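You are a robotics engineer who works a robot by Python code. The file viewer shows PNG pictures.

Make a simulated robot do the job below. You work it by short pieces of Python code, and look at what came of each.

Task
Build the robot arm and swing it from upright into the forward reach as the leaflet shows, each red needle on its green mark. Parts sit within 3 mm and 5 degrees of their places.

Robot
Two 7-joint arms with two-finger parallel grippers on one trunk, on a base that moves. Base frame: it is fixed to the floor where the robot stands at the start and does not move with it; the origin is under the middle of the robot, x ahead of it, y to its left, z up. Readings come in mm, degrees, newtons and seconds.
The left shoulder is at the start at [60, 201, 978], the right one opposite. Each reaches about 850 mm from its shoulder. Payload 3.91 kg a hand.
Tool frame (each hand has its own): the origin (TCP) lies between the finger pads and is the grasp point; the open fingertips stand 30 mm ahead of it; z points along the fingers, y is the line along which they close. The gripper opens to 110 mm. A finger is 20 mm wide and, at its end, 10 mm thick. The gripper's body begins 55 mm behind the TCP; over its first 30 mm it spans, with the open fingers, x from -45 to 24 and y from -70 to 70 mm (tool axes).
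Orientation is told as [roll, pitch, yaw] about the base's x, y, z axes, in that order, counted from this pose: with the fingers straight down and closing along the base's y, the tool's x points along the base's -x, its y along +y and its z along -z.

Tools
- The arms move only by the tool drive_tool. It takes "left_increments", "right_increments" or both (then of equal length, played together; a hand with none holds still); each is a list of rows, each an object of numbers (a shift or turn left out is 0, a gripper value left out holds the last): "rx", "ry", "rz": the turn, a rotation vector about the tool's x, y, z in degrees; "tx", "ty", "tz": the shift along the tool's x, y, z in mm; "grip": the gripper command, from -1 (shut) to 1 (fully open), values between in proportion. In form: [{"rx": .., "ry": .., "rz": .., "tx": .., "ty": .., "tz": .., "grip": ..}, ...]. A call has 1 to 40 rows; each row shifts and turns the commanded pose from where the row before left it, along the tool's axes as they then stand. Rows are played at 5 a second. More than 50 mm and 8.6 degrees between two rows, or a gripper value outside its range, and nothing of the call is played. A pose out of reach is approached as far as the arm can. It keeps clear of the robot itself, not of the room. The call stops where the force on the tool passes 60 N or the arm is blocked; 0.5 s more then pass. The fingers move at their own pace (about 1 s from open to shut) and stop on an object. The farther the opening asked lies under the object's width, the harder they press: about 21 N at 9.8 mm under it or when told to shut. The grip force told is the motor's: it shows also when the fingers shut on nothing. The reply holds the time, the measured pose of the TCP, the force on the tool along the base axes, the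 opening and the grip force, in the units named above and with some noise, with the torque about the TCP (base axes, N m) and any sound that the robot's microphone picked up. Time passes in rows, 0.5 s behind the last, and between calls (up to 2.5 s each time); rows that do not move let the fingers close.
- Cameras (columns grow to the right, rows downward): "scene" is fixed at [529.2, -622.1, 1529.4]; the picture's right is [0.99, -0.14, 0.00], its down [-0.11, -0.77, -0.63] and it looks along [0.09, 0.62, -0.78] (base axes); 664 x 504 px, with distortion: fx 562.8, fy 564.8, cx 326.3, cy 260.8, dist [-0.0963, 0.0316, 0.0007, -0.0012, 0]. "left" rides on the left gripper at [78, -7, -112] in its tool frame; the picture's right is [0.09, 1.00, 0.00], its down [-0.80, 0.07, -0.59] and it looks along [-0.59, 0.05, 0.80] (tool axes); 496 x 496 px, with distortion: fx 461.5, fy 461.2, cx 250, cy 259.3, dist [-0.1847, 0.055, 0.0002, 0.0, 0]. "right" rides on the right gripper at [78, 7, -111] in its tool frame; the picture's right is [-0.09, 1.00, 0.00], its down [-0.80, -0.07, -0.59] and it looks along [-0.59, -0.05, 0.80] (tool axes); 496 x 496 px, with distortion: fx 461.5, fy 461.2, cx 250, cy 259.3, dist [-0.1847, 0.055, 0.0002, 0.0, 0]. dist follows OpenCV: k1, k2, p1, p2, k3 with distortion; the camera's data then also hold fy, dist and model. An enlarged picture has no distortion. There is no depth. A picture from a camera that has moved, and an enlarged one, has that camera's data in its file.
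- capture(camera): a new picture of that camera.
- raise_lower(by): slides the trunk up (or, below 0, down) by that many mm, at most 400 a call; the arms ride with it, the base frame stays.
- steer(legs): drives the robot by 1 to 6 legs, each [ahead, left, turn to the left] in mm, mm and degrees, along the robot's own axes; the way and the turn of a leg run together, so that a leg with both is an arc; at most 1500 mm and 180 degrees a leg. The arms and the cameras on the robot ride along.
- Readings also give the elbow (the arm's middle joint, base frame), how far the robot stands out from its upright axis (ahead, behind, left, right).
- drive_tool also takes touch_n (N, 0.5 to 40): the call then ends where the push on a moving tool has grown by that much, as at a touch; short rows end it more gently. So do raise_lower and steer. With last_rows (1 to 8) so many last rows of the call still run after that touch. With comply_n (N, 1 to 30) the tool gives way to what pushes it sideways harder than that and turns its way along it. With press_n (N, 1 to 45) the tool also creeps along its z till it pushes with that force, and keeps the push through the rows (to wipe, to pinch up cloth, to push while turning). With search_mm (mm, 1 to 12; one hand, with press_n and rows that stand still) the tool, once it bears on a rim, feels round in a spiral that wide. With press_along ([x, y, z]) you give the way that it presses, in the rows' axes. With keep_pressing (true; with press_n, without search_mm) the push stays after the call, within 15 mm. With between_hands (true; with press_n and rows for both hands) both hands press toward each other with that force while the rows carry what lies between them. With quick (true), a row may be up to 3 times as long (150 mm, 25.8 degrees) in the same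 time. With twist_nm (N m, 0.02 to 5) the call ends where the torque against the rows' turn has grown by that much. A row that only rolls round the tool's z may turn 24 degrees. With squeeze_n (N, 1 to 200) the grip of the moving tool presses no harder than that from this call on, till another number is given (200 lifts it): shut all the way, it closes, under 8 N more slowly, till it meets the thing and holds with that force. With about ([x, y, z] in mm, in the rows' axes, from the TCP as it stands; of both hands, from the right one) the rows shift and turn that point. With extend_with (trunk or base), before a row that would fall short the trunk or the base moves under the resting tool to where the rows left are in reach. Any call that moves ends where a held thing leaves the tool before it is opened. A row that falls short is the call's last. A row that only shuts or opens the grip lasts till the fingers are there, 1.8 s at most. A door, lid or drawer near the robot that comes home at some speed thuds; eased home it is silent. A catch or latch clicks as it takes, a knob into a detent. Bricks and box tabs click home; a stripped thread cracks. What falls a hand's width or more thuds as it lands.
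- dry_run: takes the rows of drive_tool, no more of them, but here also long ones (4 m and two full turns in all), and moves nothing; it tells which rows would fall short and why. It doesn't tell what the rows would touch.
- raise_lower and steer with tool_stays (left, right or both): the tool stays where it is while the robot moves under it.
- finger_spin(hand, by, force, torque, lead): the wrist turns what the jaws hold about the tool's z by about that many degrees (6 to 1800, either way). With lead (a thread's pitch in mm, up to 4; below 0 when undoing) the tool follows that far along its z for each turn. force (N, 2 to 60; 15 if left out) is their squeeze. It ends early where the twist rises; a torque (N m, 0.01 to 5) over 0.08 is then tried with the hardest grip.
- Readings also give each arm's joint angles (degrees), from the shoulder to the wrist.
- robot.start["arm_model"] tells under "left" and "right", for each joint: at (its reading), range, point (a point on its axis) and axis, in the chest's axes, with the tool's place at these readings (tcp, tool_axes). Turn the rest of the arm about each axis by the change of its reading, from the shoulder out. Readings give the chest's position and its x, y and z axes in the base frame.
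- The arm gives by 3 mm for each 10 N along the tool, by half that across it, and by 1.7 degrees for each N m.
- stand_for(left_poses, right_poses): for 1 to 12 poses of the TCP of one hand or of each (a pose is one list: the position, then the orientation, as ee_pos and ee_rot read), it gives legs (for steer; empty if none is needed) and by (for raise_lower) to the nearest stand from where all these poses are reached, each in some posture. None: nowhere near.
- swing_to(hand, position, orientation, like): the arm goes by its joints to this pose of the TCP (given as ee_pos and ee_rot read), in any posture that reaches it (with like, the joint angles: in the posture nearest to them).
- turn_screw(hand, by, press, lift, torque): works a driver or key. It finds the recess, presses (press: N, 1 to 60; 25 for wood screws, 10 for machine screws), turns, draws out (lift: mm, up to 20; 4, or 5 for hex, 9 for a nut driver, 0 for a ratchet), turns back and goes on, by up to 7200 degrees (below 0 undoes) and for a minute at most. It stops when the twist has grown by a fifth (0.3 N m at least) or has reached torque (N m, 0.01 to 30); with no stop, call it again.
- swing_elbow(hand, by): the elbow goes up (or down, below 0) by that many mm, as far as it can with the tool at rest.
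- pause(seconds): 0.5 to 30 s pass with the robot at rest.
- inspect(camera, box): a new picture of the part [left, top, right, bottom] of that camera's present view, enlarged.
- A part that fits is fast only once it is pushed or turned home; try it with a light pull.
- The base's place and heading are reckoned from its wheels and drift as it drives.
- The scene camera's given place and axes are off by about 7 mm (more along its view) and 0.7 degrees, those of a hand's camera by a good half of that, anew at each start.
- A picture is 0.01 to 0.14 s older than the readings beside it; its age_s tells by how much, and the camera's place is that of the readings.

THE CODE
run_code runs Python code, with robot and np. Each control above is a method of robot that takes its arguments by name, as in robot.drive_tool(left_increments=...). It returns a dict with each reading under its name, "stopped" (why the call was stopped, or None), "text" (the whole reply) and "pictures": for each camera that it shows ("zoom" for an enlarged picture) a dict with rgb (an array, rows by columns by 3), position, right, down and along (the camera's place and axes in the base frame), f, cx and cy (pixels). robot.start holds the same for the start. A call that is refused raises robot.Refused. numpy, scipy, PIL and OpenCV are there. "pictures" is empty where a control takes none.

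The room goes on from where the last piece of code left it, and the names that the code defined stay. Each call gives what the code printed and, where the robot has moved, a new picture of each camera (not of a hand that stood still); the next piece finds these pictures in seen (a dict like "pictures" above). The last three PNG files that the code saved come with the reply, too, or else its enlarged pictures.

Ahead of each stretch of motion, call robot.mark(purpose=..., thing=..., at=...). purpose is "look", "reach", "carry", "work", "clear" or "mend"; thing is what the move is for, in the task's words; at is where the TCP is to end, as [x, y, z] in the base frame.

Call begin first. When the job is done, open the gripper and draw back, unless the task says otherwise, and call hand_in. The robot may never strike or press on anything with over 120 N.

Request:
begin()

```text
The code runs in /workdir/runs/start0.
clock: 0.0
left_ee_pos: [426.2, 127.8, 1077.0]
left_ee_rot: [0.0, 0.0, 0.0]
left_contact_force: [-0.5, -0.3, -0.4]
left_wrist_torque: [-0.03, 0.04, -0.03]
left_grip_width: 109.9
left_grasp_force: 0.1
left_joint angles: [-26.9, 16.8, -2.1, 84.7, -17.5, 87.2, 27.0]
left_elbow: [146.1, 272.1, 1296.1]
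right_ee_pos: [390.7, -213.9, 1072.0]
right_ee_rot: [0.1, 0.1, 0.0]
right_contact_force: [-0.1, 0.1, -0.3]
right_wrist_torque: [0.01, 0.01, -0.02]
right_grip_width: 109.9
right_grasp_force: 0.0
right_joint angles: [-10.2, 5.8, 5.9, 93.5, -19.9, 86.6, 18.3]
right_elbow: [93.3, -309.7, 1295.8]
trunk travel left (down, up): [-422.0, 168.0]
robot x, y, heading: [2.7, 3.3, -0.2]
stands out: [477.0, 287.0, 343.0, 382.0]
chest position: [1.7, -1.8, 977.0]
chest axes: [[1.0, 0.0, -0.0014], [0.0, 1.0, 0.0002], [0.0014, -0.0002, 1.0]]
at 0 s; pictures: scene, right, left
```

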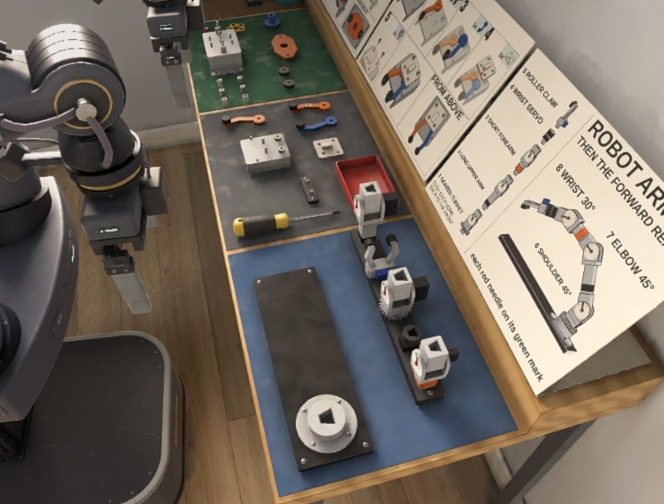

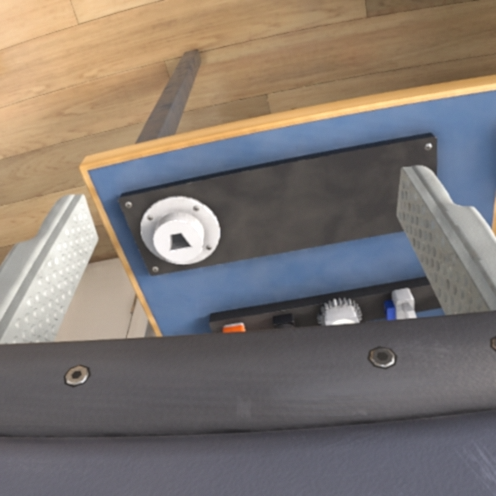

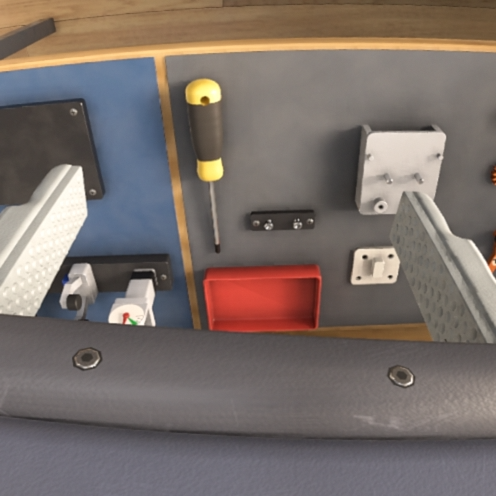

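```python
from PIL import Image
def save(p,name): Image.fromarray(np.asarray(p['rgb']).astype('uint8')).save(name)
r=robot.inspect(camera="scene", box=[430,40,664,400]); print(r['text']); z=r['pictures']['zoom']; print({k:(v if k!='rgb' else v.shape) for k,v in z.items()}); save(z,'a.png')
r=robot.inspect(camera="scene", box=[430,50,600,250]); save(r['pictures']['zoom'],'b.png')
r=robot.inspect(camera="scene", box=[320,170,480,420]); save(r['pictures']['zoom'],'c.png')
print(robot.start.keys())
print(robot.start['arm_model'])
```

```text
1.35 times; it has an f, cx and cy of its own
{'position': array([ 529.2, -622.1, 1529.4]), 'right': array([ 0.9905, -0.1376,  0.    ]), 'down': array([-0.1073, -0.7727, -0.6257]), 'along': array([ 0.0861,  0.6197, -0.7801]), 'f': 757.0, 'cx': 174.8, 'cy': 310.5, 'age_s': 0.094, 'rgb': (504, 664, 3)}
dict_keys(['stopped', 'text', 'clock', 'left_ee_pos', 'left_ee_rot', 'left_contact_force', 'left_wrist_torque', 'left_grip_width', 'left_grasp_force', 'left_joint angles', 'left_elbow', 'right_ee_pos', 'right_ee_rot', 'right_contact_force', 'right_wrist_torque', 'right_grip_width', 'right_grasp_force', 'right_joint angles', 'right_elbow', 'trunk travel left (down, up)', 'robot x, y, heading', 'stands out', 'chest position', 'chest axes', 'pictures', 'arm_model'])
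{'left': {'at': [-26.86, 16.83, -2.07, 84.75, -17.55, 87.19, 27.0], 'range': [[-129.0, 129.0], [-84.0, 118.0], [-147.0, 147.0], [2.0, 152.0], [-164.0, 164.0], [-115.0, 115.0], [-172.0, 172.0]], 'point': [[58.8, 146.4, -150.9], [58.6, 201.6, 0.3], [84.7, 222.5, 96.0], [145.4, 271.1, 319.4], [234.3, 225.7, 314.8], [423.0, 129.4, 305.0], [423.2, 129.3, 235.0]], 'axis': [[-0.0013, 0.3431, 0.9393], [0.4522, 0.838, -0.3054], [-0.257, -0.2055, -0.9443], [0.4211, 0.8557, -0.3008], [-0.8897, 0.4541, 0.0463], [0.4546, 0.8907, 0.0004], [-0.0026, 0.0009, 1.0]], 'slides': [False, False, False, False, False, False, False], 'tcp': [423.6, 129.2, 100.0], 'tool_axes': [[-1.0, 0.0008, -0.0026], [0.0008, 1.0, -0.0009], [0.0026, -0.0009, -1.0]]}, 'right': {'at': [-10.18, 5.84, 5.92, 93.54, -19.87, 86.63, 18.32], 'range': [[-129.0, 129.0], [-84.0, 118.0], [-147.0, 147.0], [2.0, 152.0], [-164.0, 164.0], [-115.0, 115.0], [-172.0, 172.0]], 'point': [[58.8, -146.0, -150.8], [58.6, -201.2, 0.4], [68.6, -234.1, 95.8], [92.0, -310.7, 318.4], [186.6, -279.4, 312.7], [387.7, -212.8, 300.5], [387.8, -212.8, 230.5]], 'axis': [[0.0013, 0.3427, -0.9395], [-0.1772, 0.9247, 0.3371], [0.0988, -0.324, 0.9409], [-0.2772, 0.8991, 0.3388], [0.9478, 0.3137, -0.0571], [-0.3143, 0.9493, -0.0007], [0.0018, -0.0001, -1.0]], 'slides': [False, False, False, False, False, False, False], 'tcp': [388.1, -212.9, 95.5], 'tool_axes': [[-1.0, 0.0, -0.0018], [0.0, 1.0, -0.0001], [0.0018, -0.0001, -1.0]]}}
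at 0 s; pictures: a.png, b.png, c.png
```

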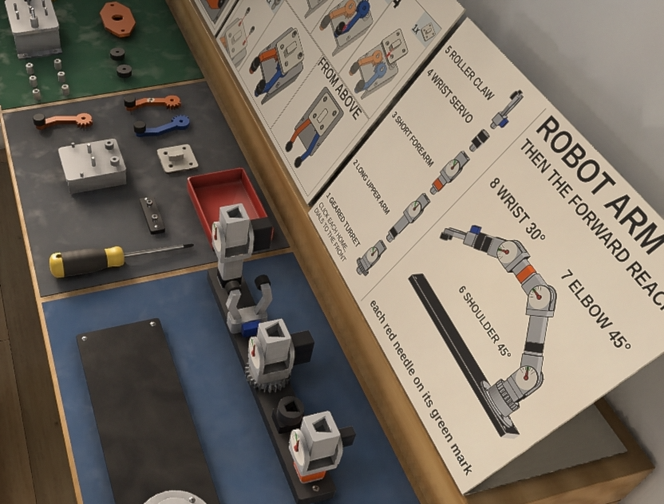

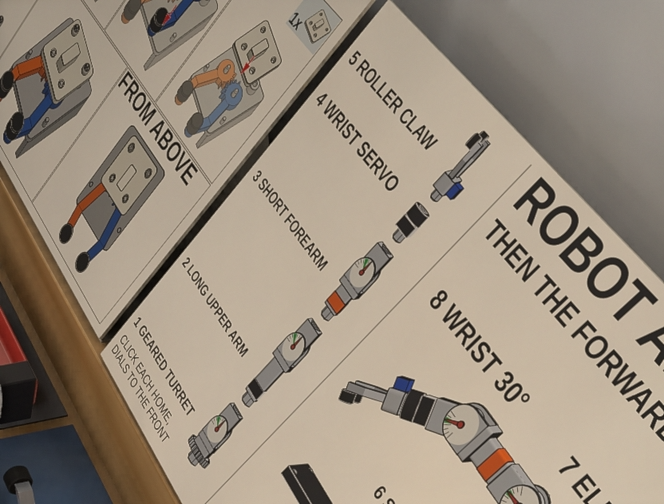

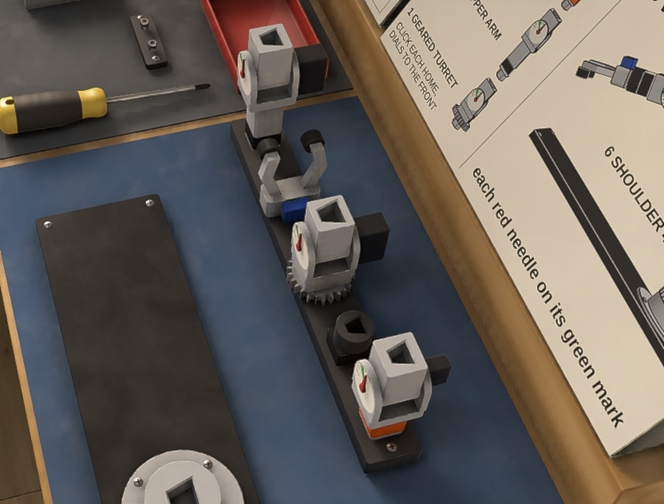

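```python
import cv2
def zoom(cam,box,name=None,rot=0,scale=1):
    r=robot.inspect(camera=cam, box=box); z=r['pictures']['zoom']
    if name:
        im=Image.fromarray(np.asarray(z['rgb']).astype('uint8'))
        if scale!=1: im=im.resize((int(im.width*scale),int(im.height*scale)),Image.BICUBIC)
        if rot: im=im.rotate(rot,Image.BICUBIC,expand=True)
        im.save(name)
    return z
zoom('scene',[490,185,630,365],'a.png',rot=55,scale=1.5)
zoom('scene',[440,150,530,250],'b.png',rot=50,scale=1.5)
zoom('scene',[505,85,595,185],'c.png',rot=50,scale=1.5)
```

```text
at 0 s; pictures: a.png, b.png, c.png
```

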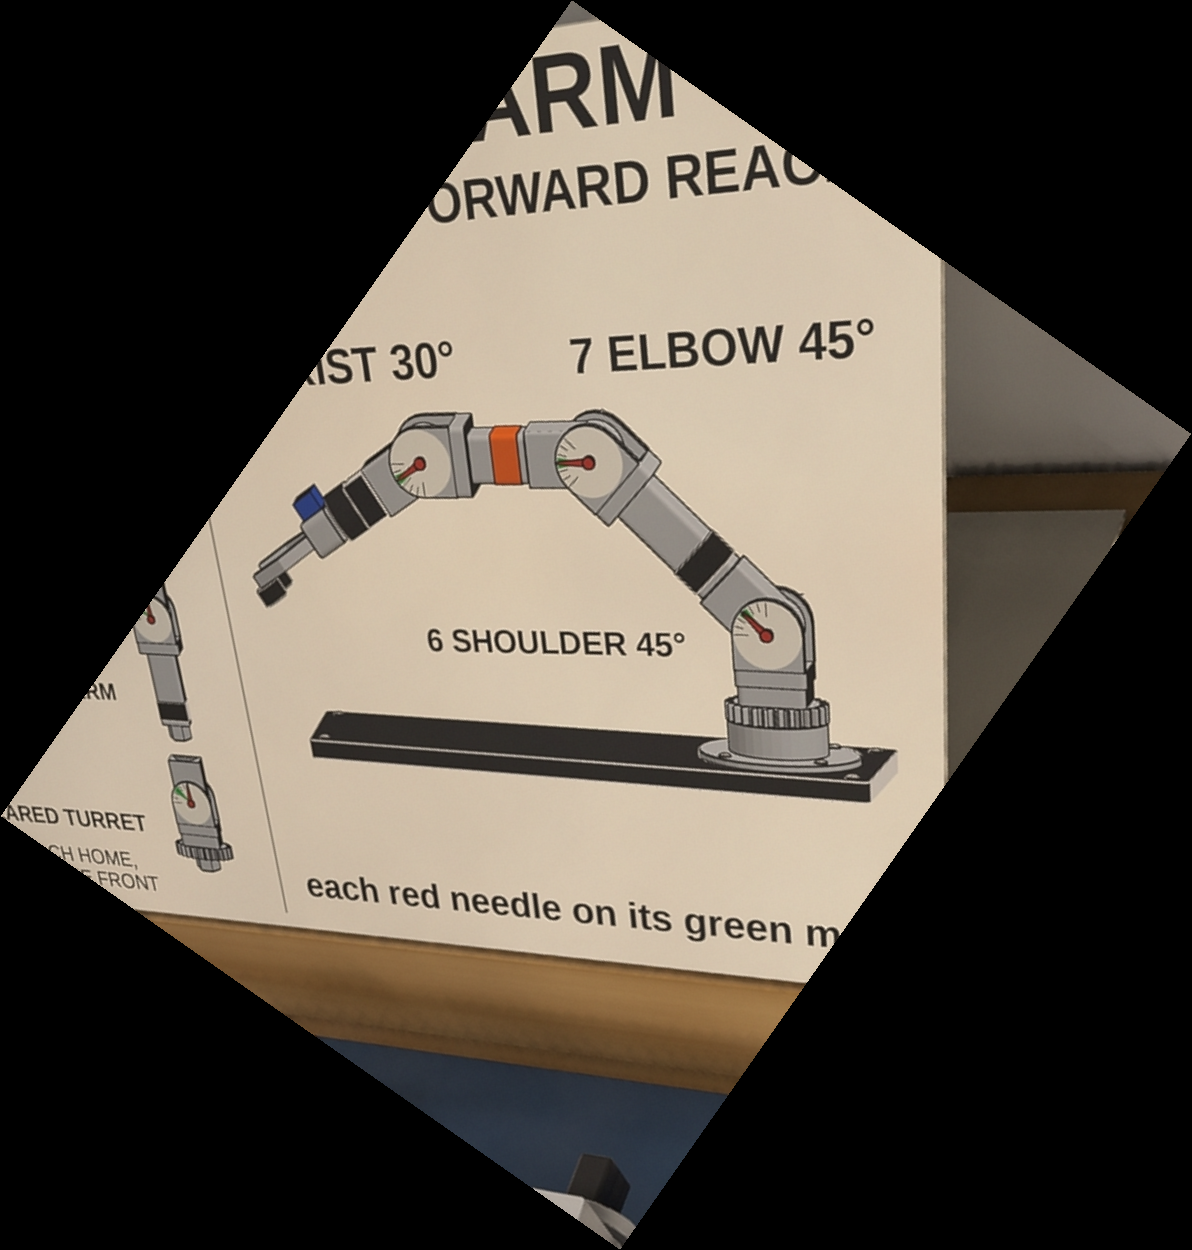

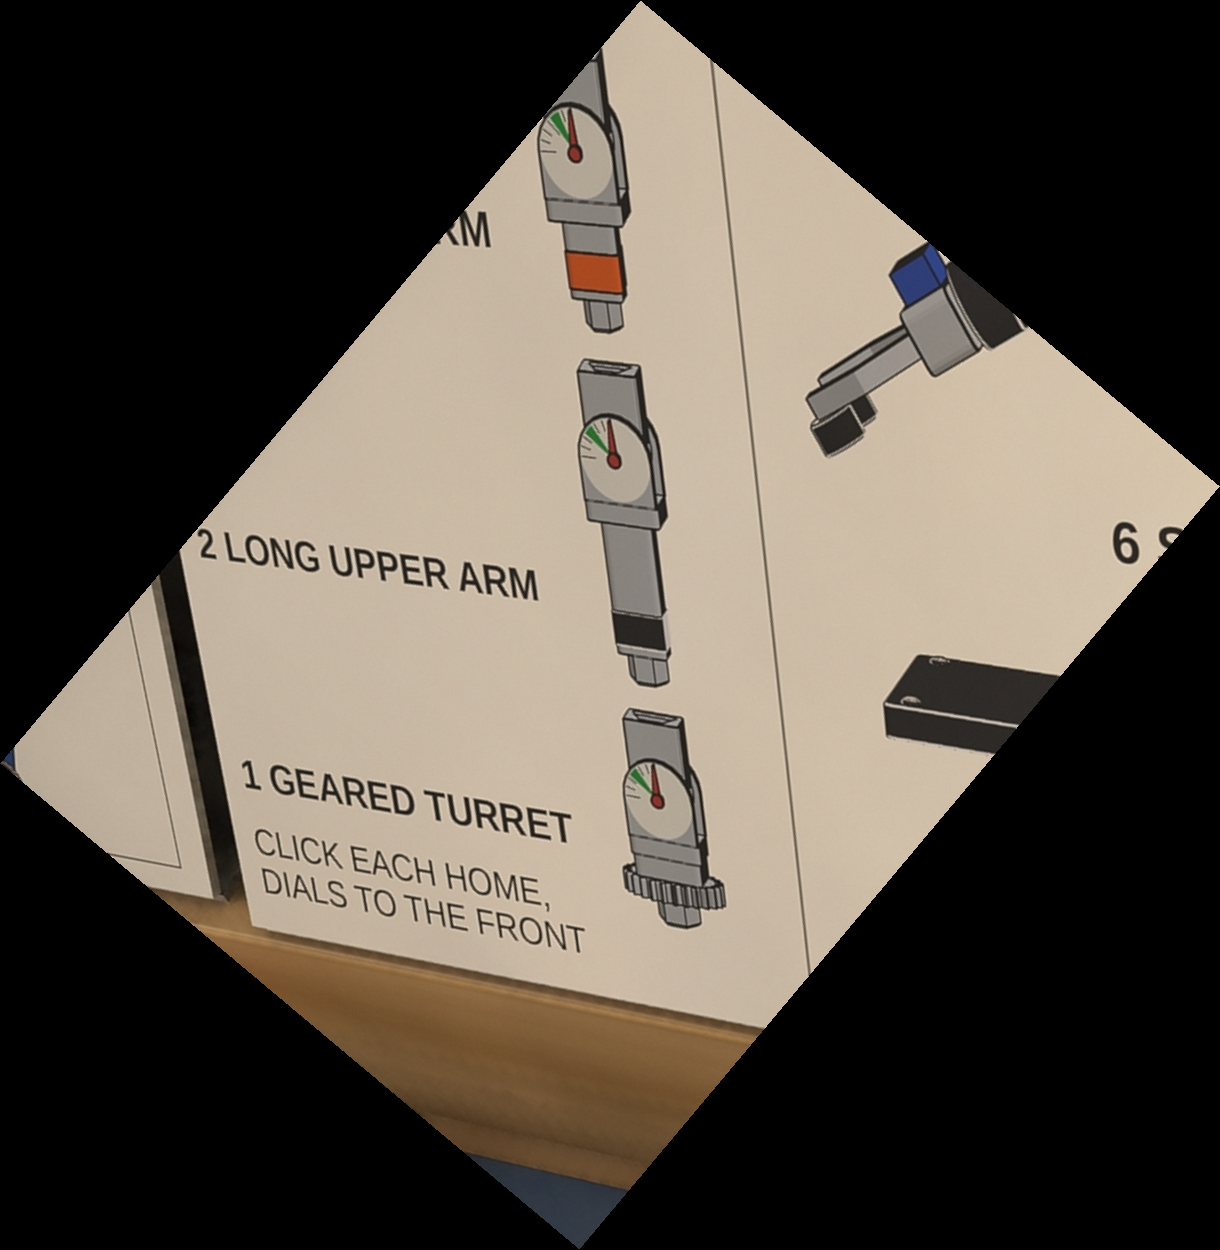

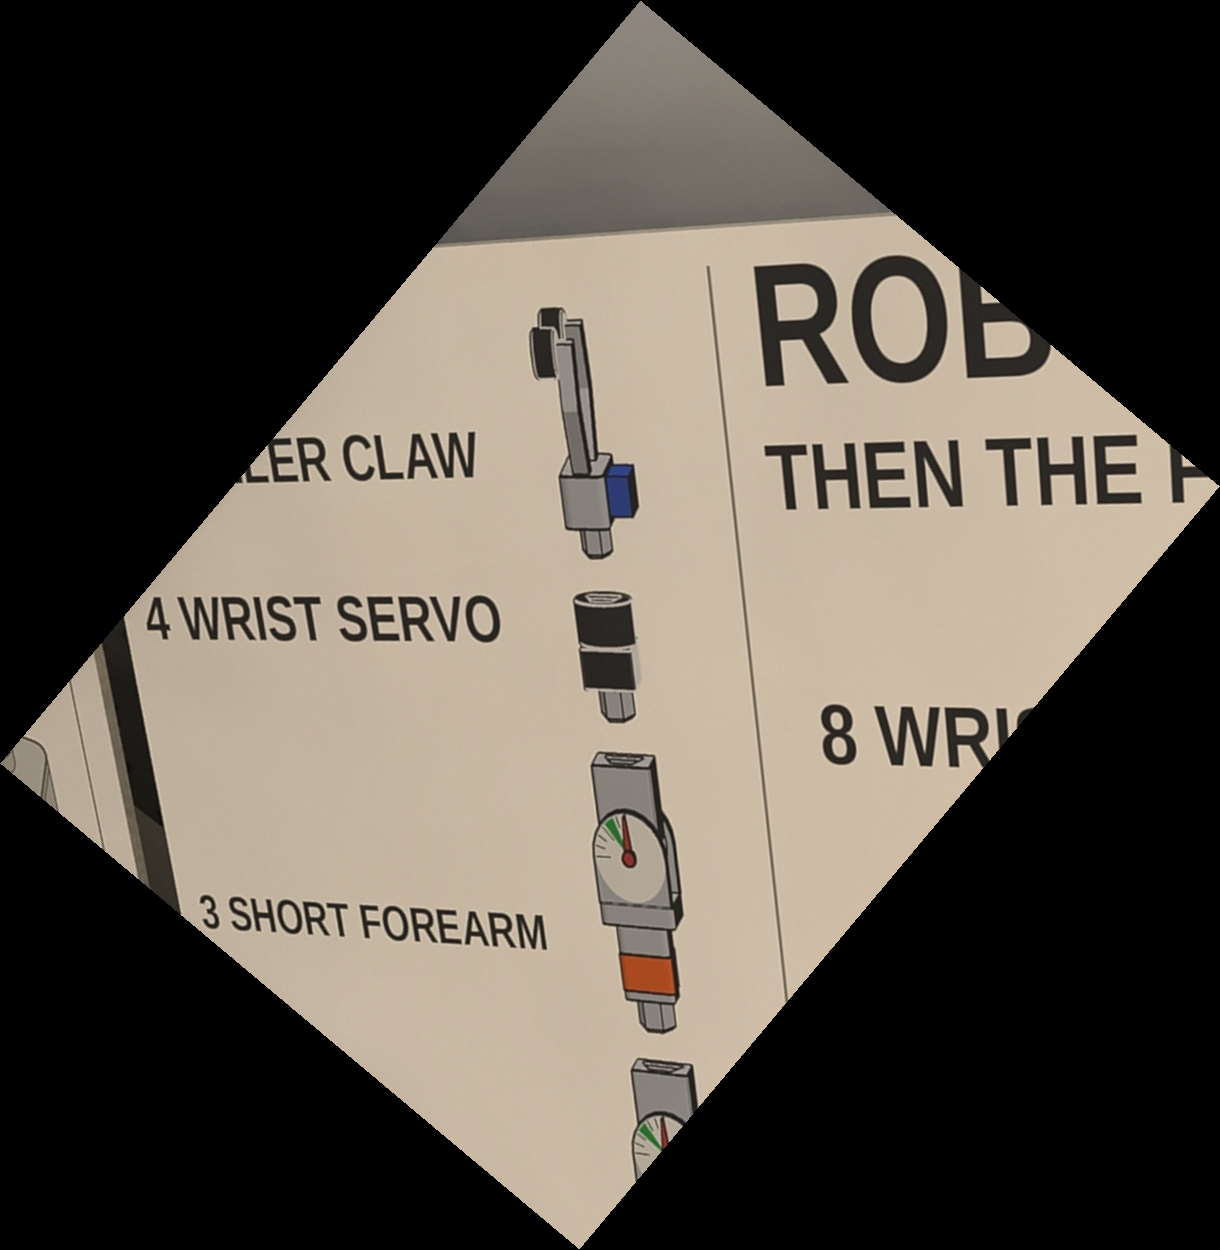

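```python
Z={}
Z['s_base']=zoom('scene',[275,385,385,475],'a.png',scale=1.5)
Z['s_fore']=zoom('scene',[375,320,485,410],'b.png',scale=1.5)
Z['s_tur']=zoom('scene',[345,245,455,330],'c.png',scale=1.5)
```

```text
at 0 s; pictures: a.png, b.png, c.png
```

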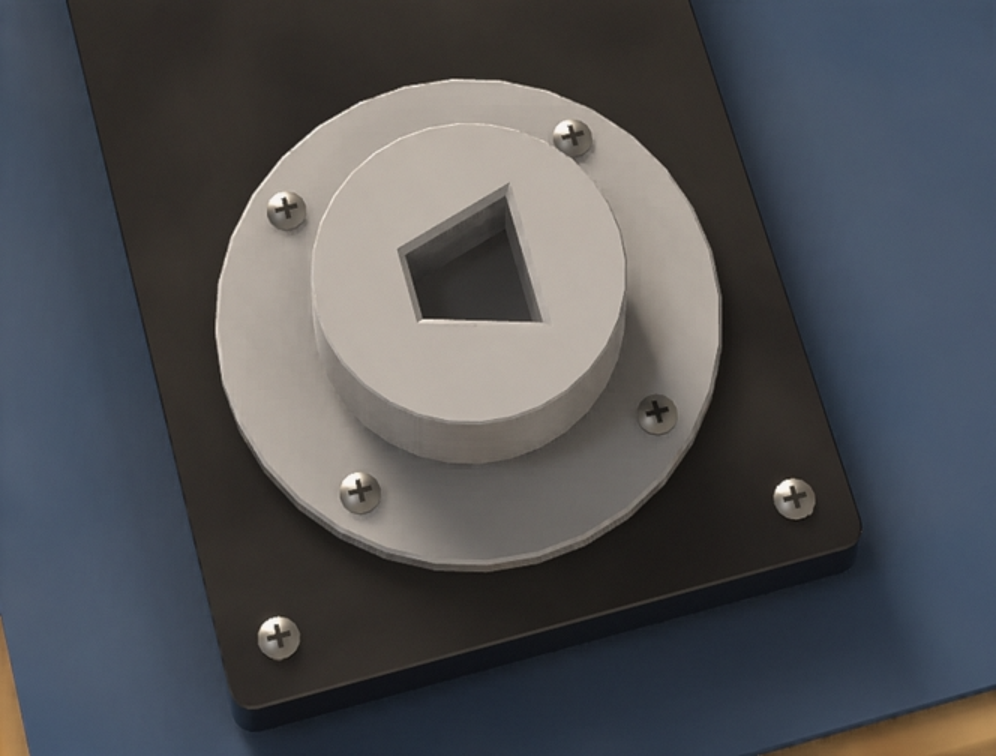

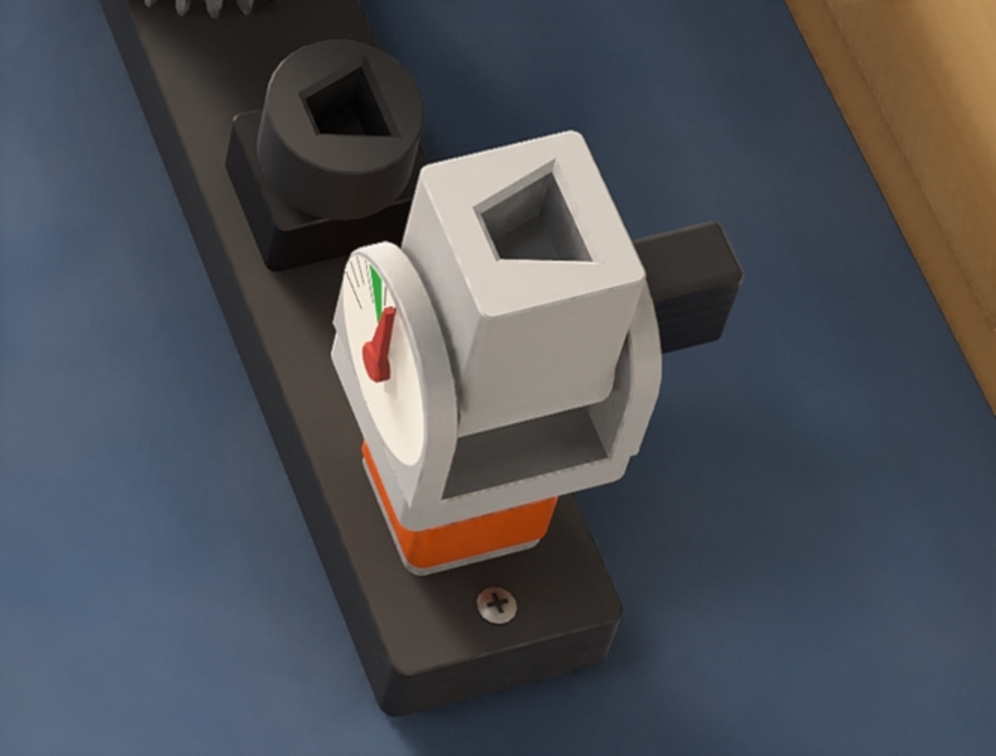

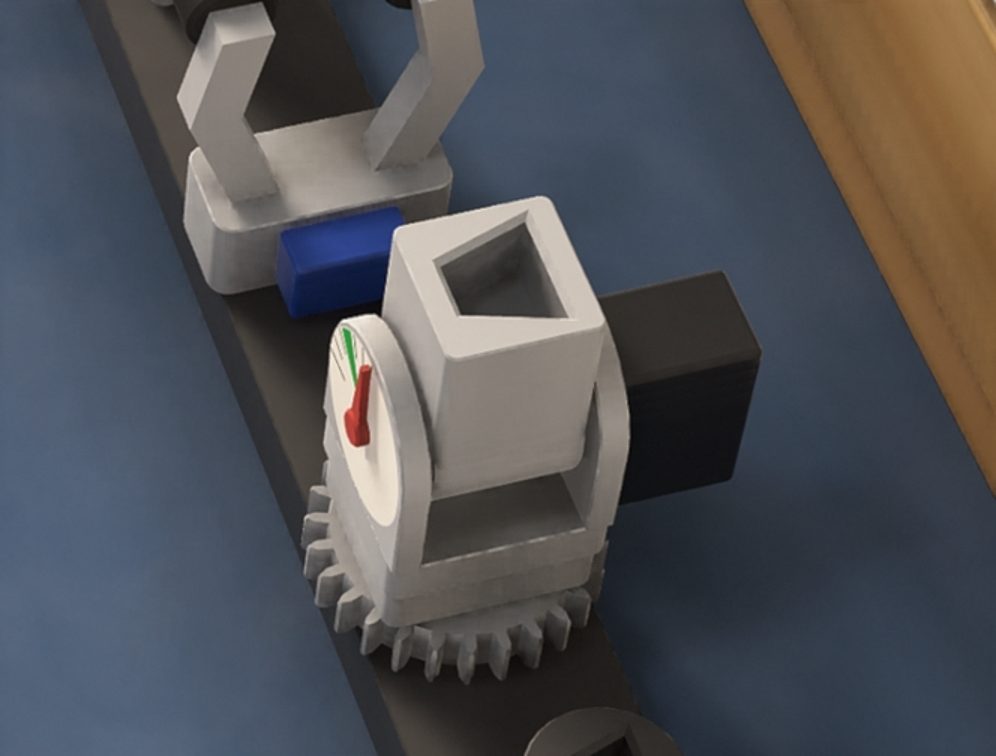

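```python
Z['s_up']=zoom('scene',[320,175,440,270],'a.png',scale=1.5)
Z['r_base']=zoom('right',[115,170,245,300],'b.png',scale=2)
Z['l_rack']=zoom('left',[50,225,180,355],'c.png',scale=2)
for k in Z: print(k,{a:(np.round(v,4) if a!='rgb' else v.shape) for a,v in Z[k].items()})
for k,p in robot.start['pictures'].items(): print(k,{a:(v if a!='rgb' else v.shape) for a,v in p.items()})
```

```text
s_base {'position': array([ 529.2, -622.1, 1529.4]), 'right': array([ 0.9905, -0.1376,  0.    ]), 'down': array([-0.1073, -0.7727, -0.6257]), 'along': array([ 0.0861,  0.6197, -0.7801]), 'f': np.float64(3081.0), 'cx': np.float64(310.8), 'cy': np.float64(-680.6), 'age_s': np.float64(0.094), 'rgb': (504, 664, 3)}
s_fore {'position': array([ 529.2, -622.1, 1529.4]), 'right': array([ 0.9905, -0.1376,  0.    ]), 'down': array([-0.1073, -0.7727, -0.6257]), 'along': array([ 0.0861,  0.6197, -0.7801]), 'f': np.float64(3095.7), 'cx': np.float64(-245.4), 'cy': np.float64(-325.2), 'age_s': np.float64(0.094), 'rgb': (504, 664, 3)}
s_tur {'position': array([ 529.2, -622.1, 1529.4]), 'right': array([ 0.9905, -0.1376,  0.    ]), 'down': array([-0.1073, -0.7727, -0.6257]), 'along': array([ 0.0861,  0.6197, -0.7801]), 'f': np.float64(3330.6), 'cx': np.float64(-107.0), 'cy': np.float64(93.5), 'age_s': np.float64(0.094), 'rgb': (504, 664, 3)}
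s_up {'position': array([ 529.2, -622.1, 1529.4]), 'right': array([ 0.9905, -0.1376,  0.    ]), 'down': array([-0.1073, -0.7727, -0.6257]), 'along': array([ 0.0861,  0.6197, -0.7801]), 'f': np.float64(2979.2), 'cx': np.float64(45.5), 'cy': np.float64(455.7), 'age_s': np.float64(0.094), 'rgb': (504, 664, 3)}
r_base {'position': array([ 313.3, -207.5, 1182.5]), 'right': array([ 8.730e-02,  9.962e-01, -3.000e-04]), 'down': array([ 0.802 , -0.0701,  0.5932]), 'along': array([ 0.591, -0.052, -0.805]), 'f': np.float64(1718.4), 'cx': np.float64(514.5), 'cy': np.float64(341.1), 'age_s': np.float64(0.117), 'rgb': (496, 496, 3)}
l_rack {'position': array([ 349.2,  122.9, 1187.3]), 'right': array([-0.0882,  0.9961, -0.0016]), 'down': array([0.8   , 0.0718, 0.5956]), 'along': array([ 0.5934,  0.0512, -0.8033]), 'f': np.float64(1650.7), 'cx': np.float64(747.5), 'cy': np.float64(132.7), 'age_s': np.float64(0.087), 'rgb': (496, 496, 3)}
scene {'position': array([ 529.2, -622.1, 1529.4]), 'right': array([ 0.9905, -0.1376,  0.    ]), 'down': array([-0.1073, -0.7727, -0.6257]), 'along': array([ 0.0861,  0.6197, -0.7801]), 'f': 562.8, 'cx': 326.3, 'cy': 260.8, 'fy': 564.8, 'dist': array([-0.0963,  0.0316,  0.0007, -0.0012,  0.    ]), 'model': 'radial', 'age_s': 0.094, 'rgb': (504, 664, 3)}
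right {'position': array([ 313.3, -207.5, 1182.5]), 'right': array([ 8.730e-02,  9.962e-01, -3.000e-04]), 'down': array([ 0.802 , -0.0701,  0.5932]), 'along': array([ 0.591, -0.052, -0.805]), 'f': 461.5, 'cx': 250.0, 'cy': 259.3, 'fy': 461.2, 'dist': array([-0.1847,  0.055 ,  0.0002,  0.    ,  0.    ]), 'model': 'radial', 'age_s': 0.117, 'rgb': (496, 496, 3)}
left {'position': array([ 349.2,  122.9, 1187.3]), 'right': array([-0.0882,  0.9961, -0.0016]), 'down': array([0.8   , 0.0718, 0.5956]), 'along': array([ 0.5934,  0.0512, -0.8033]), 'f': 461.5, 'cx': 250.0, 'cy': 259.3, 'fy': 461.2, 'dist': array([-0.1847,  0.055 ,  0.0002,  0.    ,  0.    ]), 'model': 'radial', 'age_s': 0.087, 'rgb': (496, 496, 3)}
at 0 s; pictures: a.png, b.png, c.png
```

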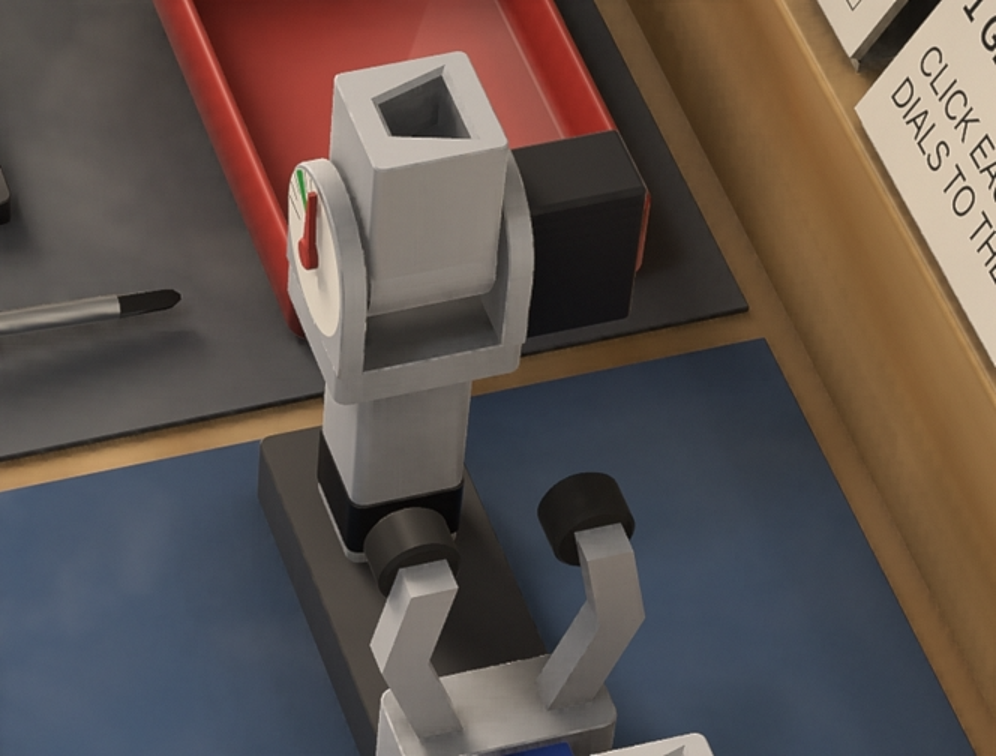

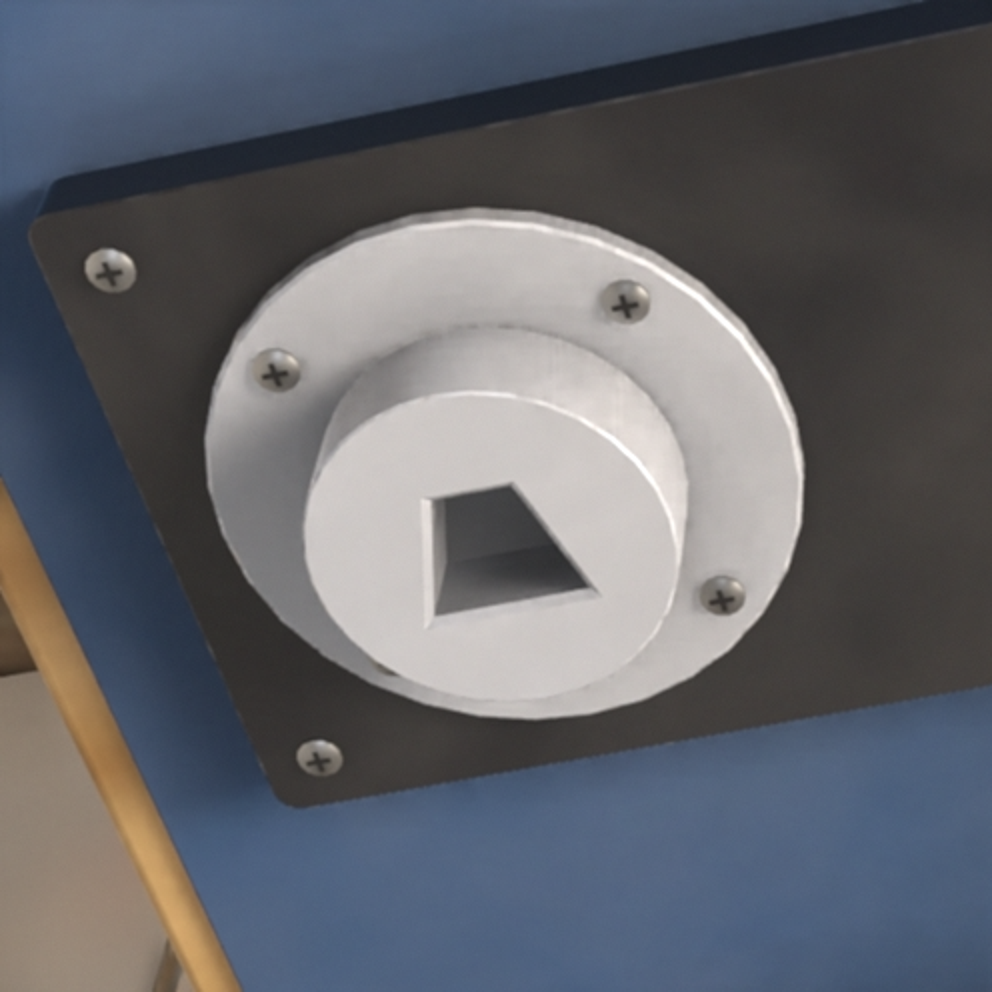

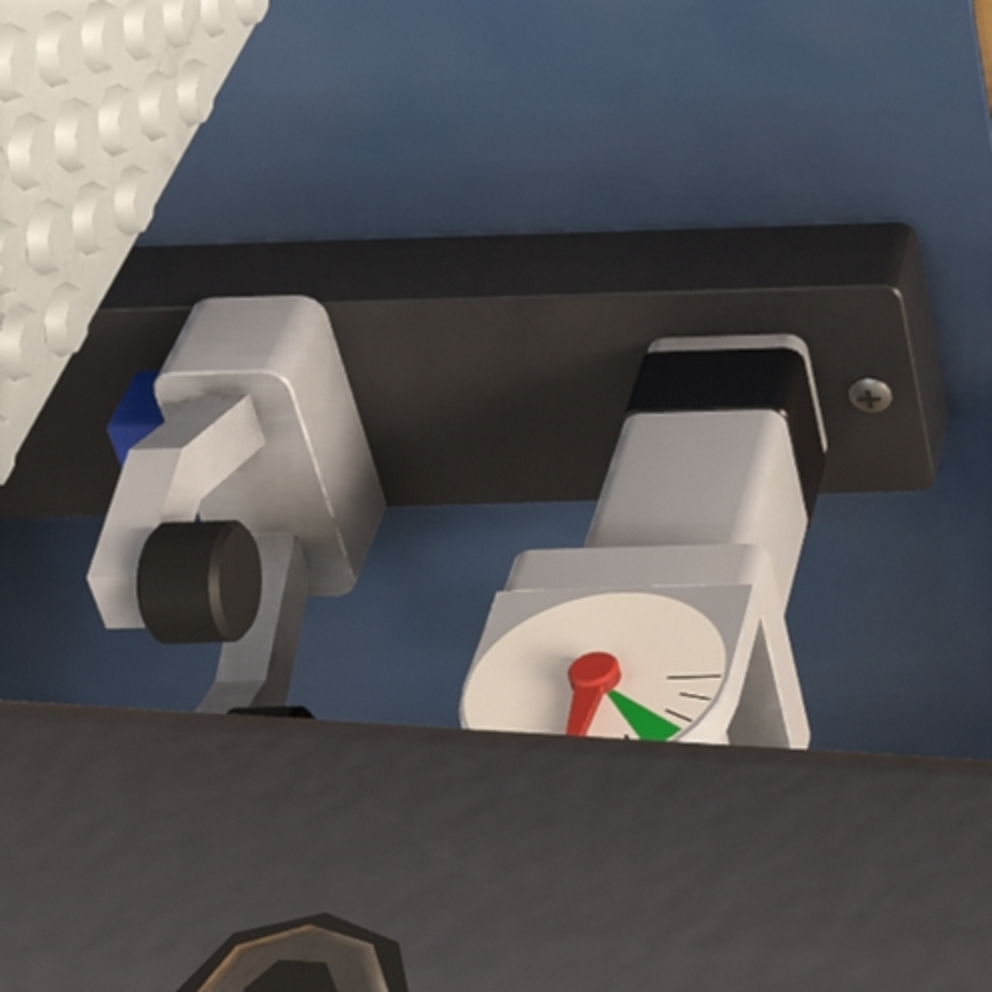

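```python
def ray(z,u,v,s=1):
    u=(u+0.5)/s-0.5; v=(v+0.5)/s-0.5
    if 'dist' in z and z['dist'] is not None:
        K=np.array([[z['f'],0,z['cx']],[0,z.get('fy',z['f']),z['cy']],[0,0,1.]])
        x,y=cv2.undistortPoints(np.array([[[u,v]]],float),K,np.array(z['dist'],float))[0,0]
    else: x=(u-z['cx'])/z['f']; y=(v-z['cy'])/z['f']
    d=np.array(z['right'])*x+np.array(z['down'])*y+np.array(z['along'])
    return np.array(z['position'],float), d/np.linalg.norm(d)
def tri(rs):
    A=np.zeros((3,3));b=np.zeros(3)
    for o,d in rs:
        M=np.eye(3)-np.outer(d,d);A+=M;b+=M@o
    p=np.linalg.solve(A,b)
    return p,[round(float(np.linalg.norm(np.cross(p-o,d))),2) for o,d in rs]
def onz(r,h):
    o,d=r; return o+d*(h-o[2])/d[2]
np.set_printoptions(precision=2,suppress=True)
pairs={'n+':((398,250),(513,482)),'w+':((511,182),(601,596)),'w-':((549,324),(424,629)),'n-':((418,323),(421,499)),
'f--':((360,491),(276,373)),'f-+':((286,208),(625,305)),'f++':((572,135),(722,599)),'p--':((278,636),(109,274)),'p+-':((794,497),(318,761))}
for k,(a,b) in pairs.items(): print(k,*tri([ray(Z['s_base'],*a,1.5),ray(Z['r_base'],*b,2)]))
Z['s_far']=zoom('scene',[235,245,345,330],'a.png',scale=1.5)
Z['r_far']=zoom('right',[370,110,470,210],'b.png',scale=2)
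Z['l_far']=zoom('left',[20,90,140,210],'c.png',scale=2)
```

```text
n+ [ 562.89 -301.55  786.03] [1.31, 1.31]
w+ [ 583.24 -292.38  785.97] [0.9, 0.9]
w- [ 586.07 -318.24  786.54] [1.15, 1.15]
n- [ 564.58 -314.7   785.94] [1.32, 1.32]
f-- [ 552.17 -335.39  769.59] [1.61, 1.61]
f-+ [ 545.29 -284.7   770.66] [1.29, 1.29]
f++ [ 596.2  -278.18  770.08] [0.86, 0.86]
p-- [ 536.19 -356.14  766.15] [1.9, 1.9]
p+- [ 623.9  -345.08  765.28] [1.13, 1.13]
at 0 s; pictures: a.png, b.png, c.png
```

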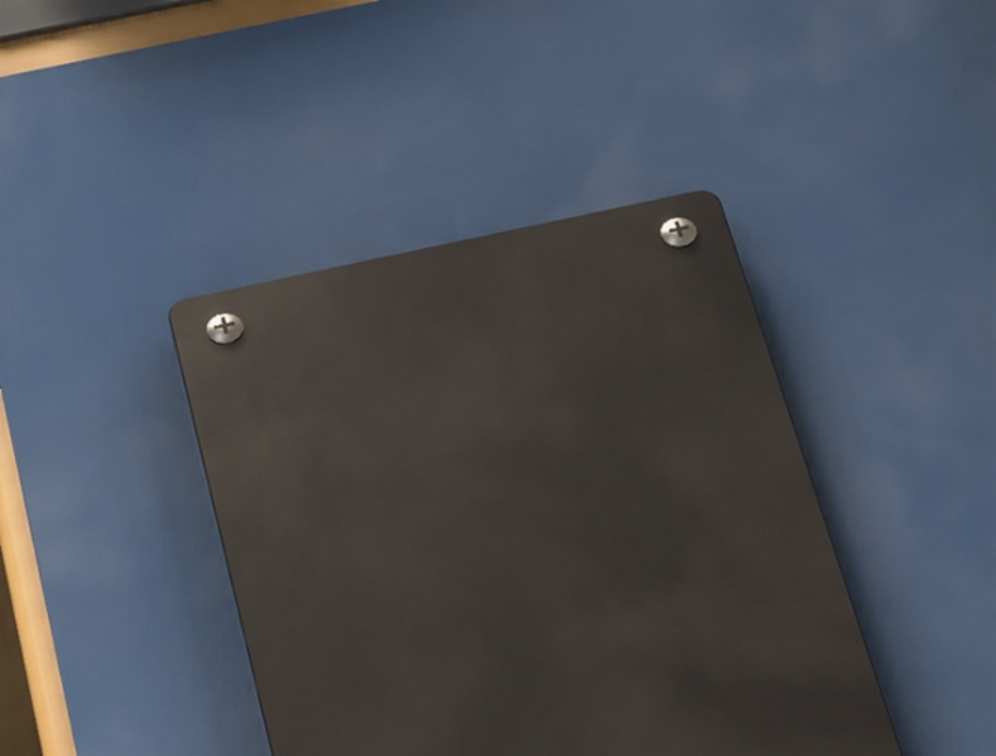

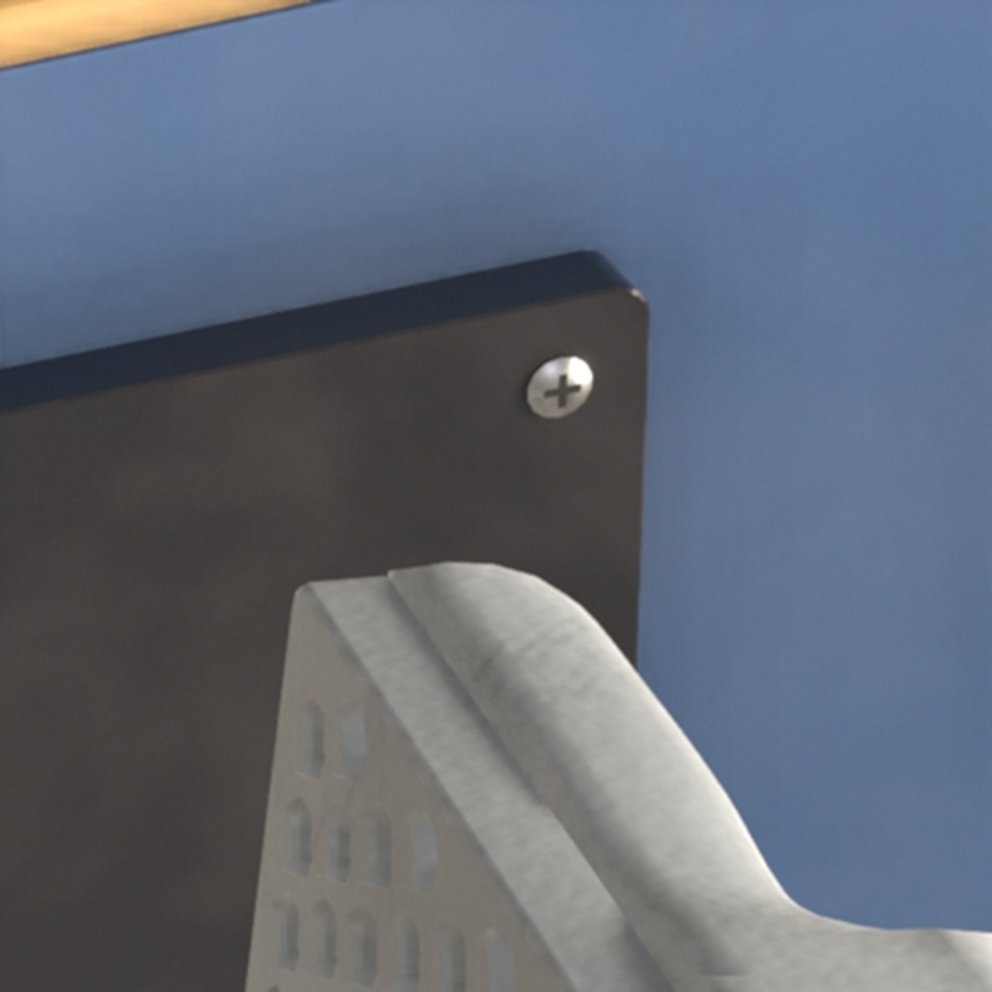

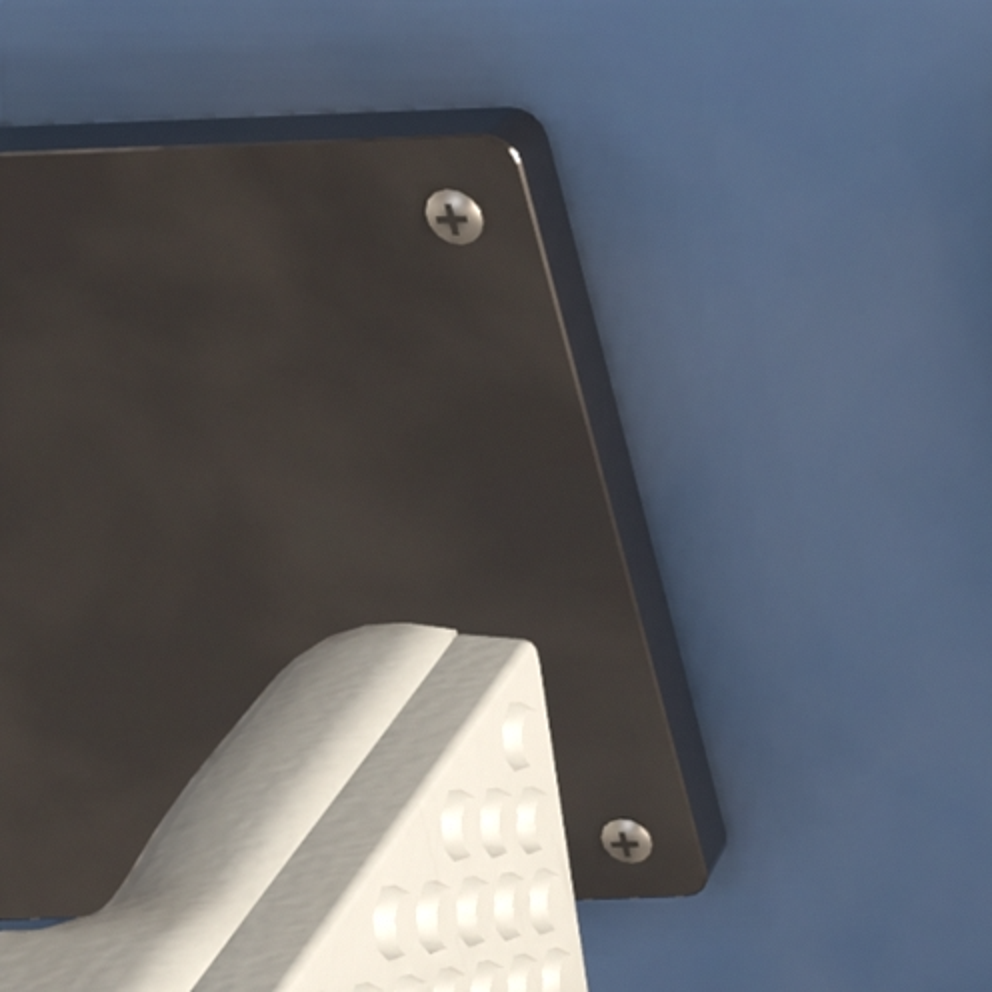

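```python
Z['r_rack1']=zoom('right',[200,260,310,370],'a.png',scale=2)
Z['r_rack2']=zoom('right',[310,250,430,370],'b.png',scale=2)
```

```text
at 0 s; pictures: a.png, b.png
```

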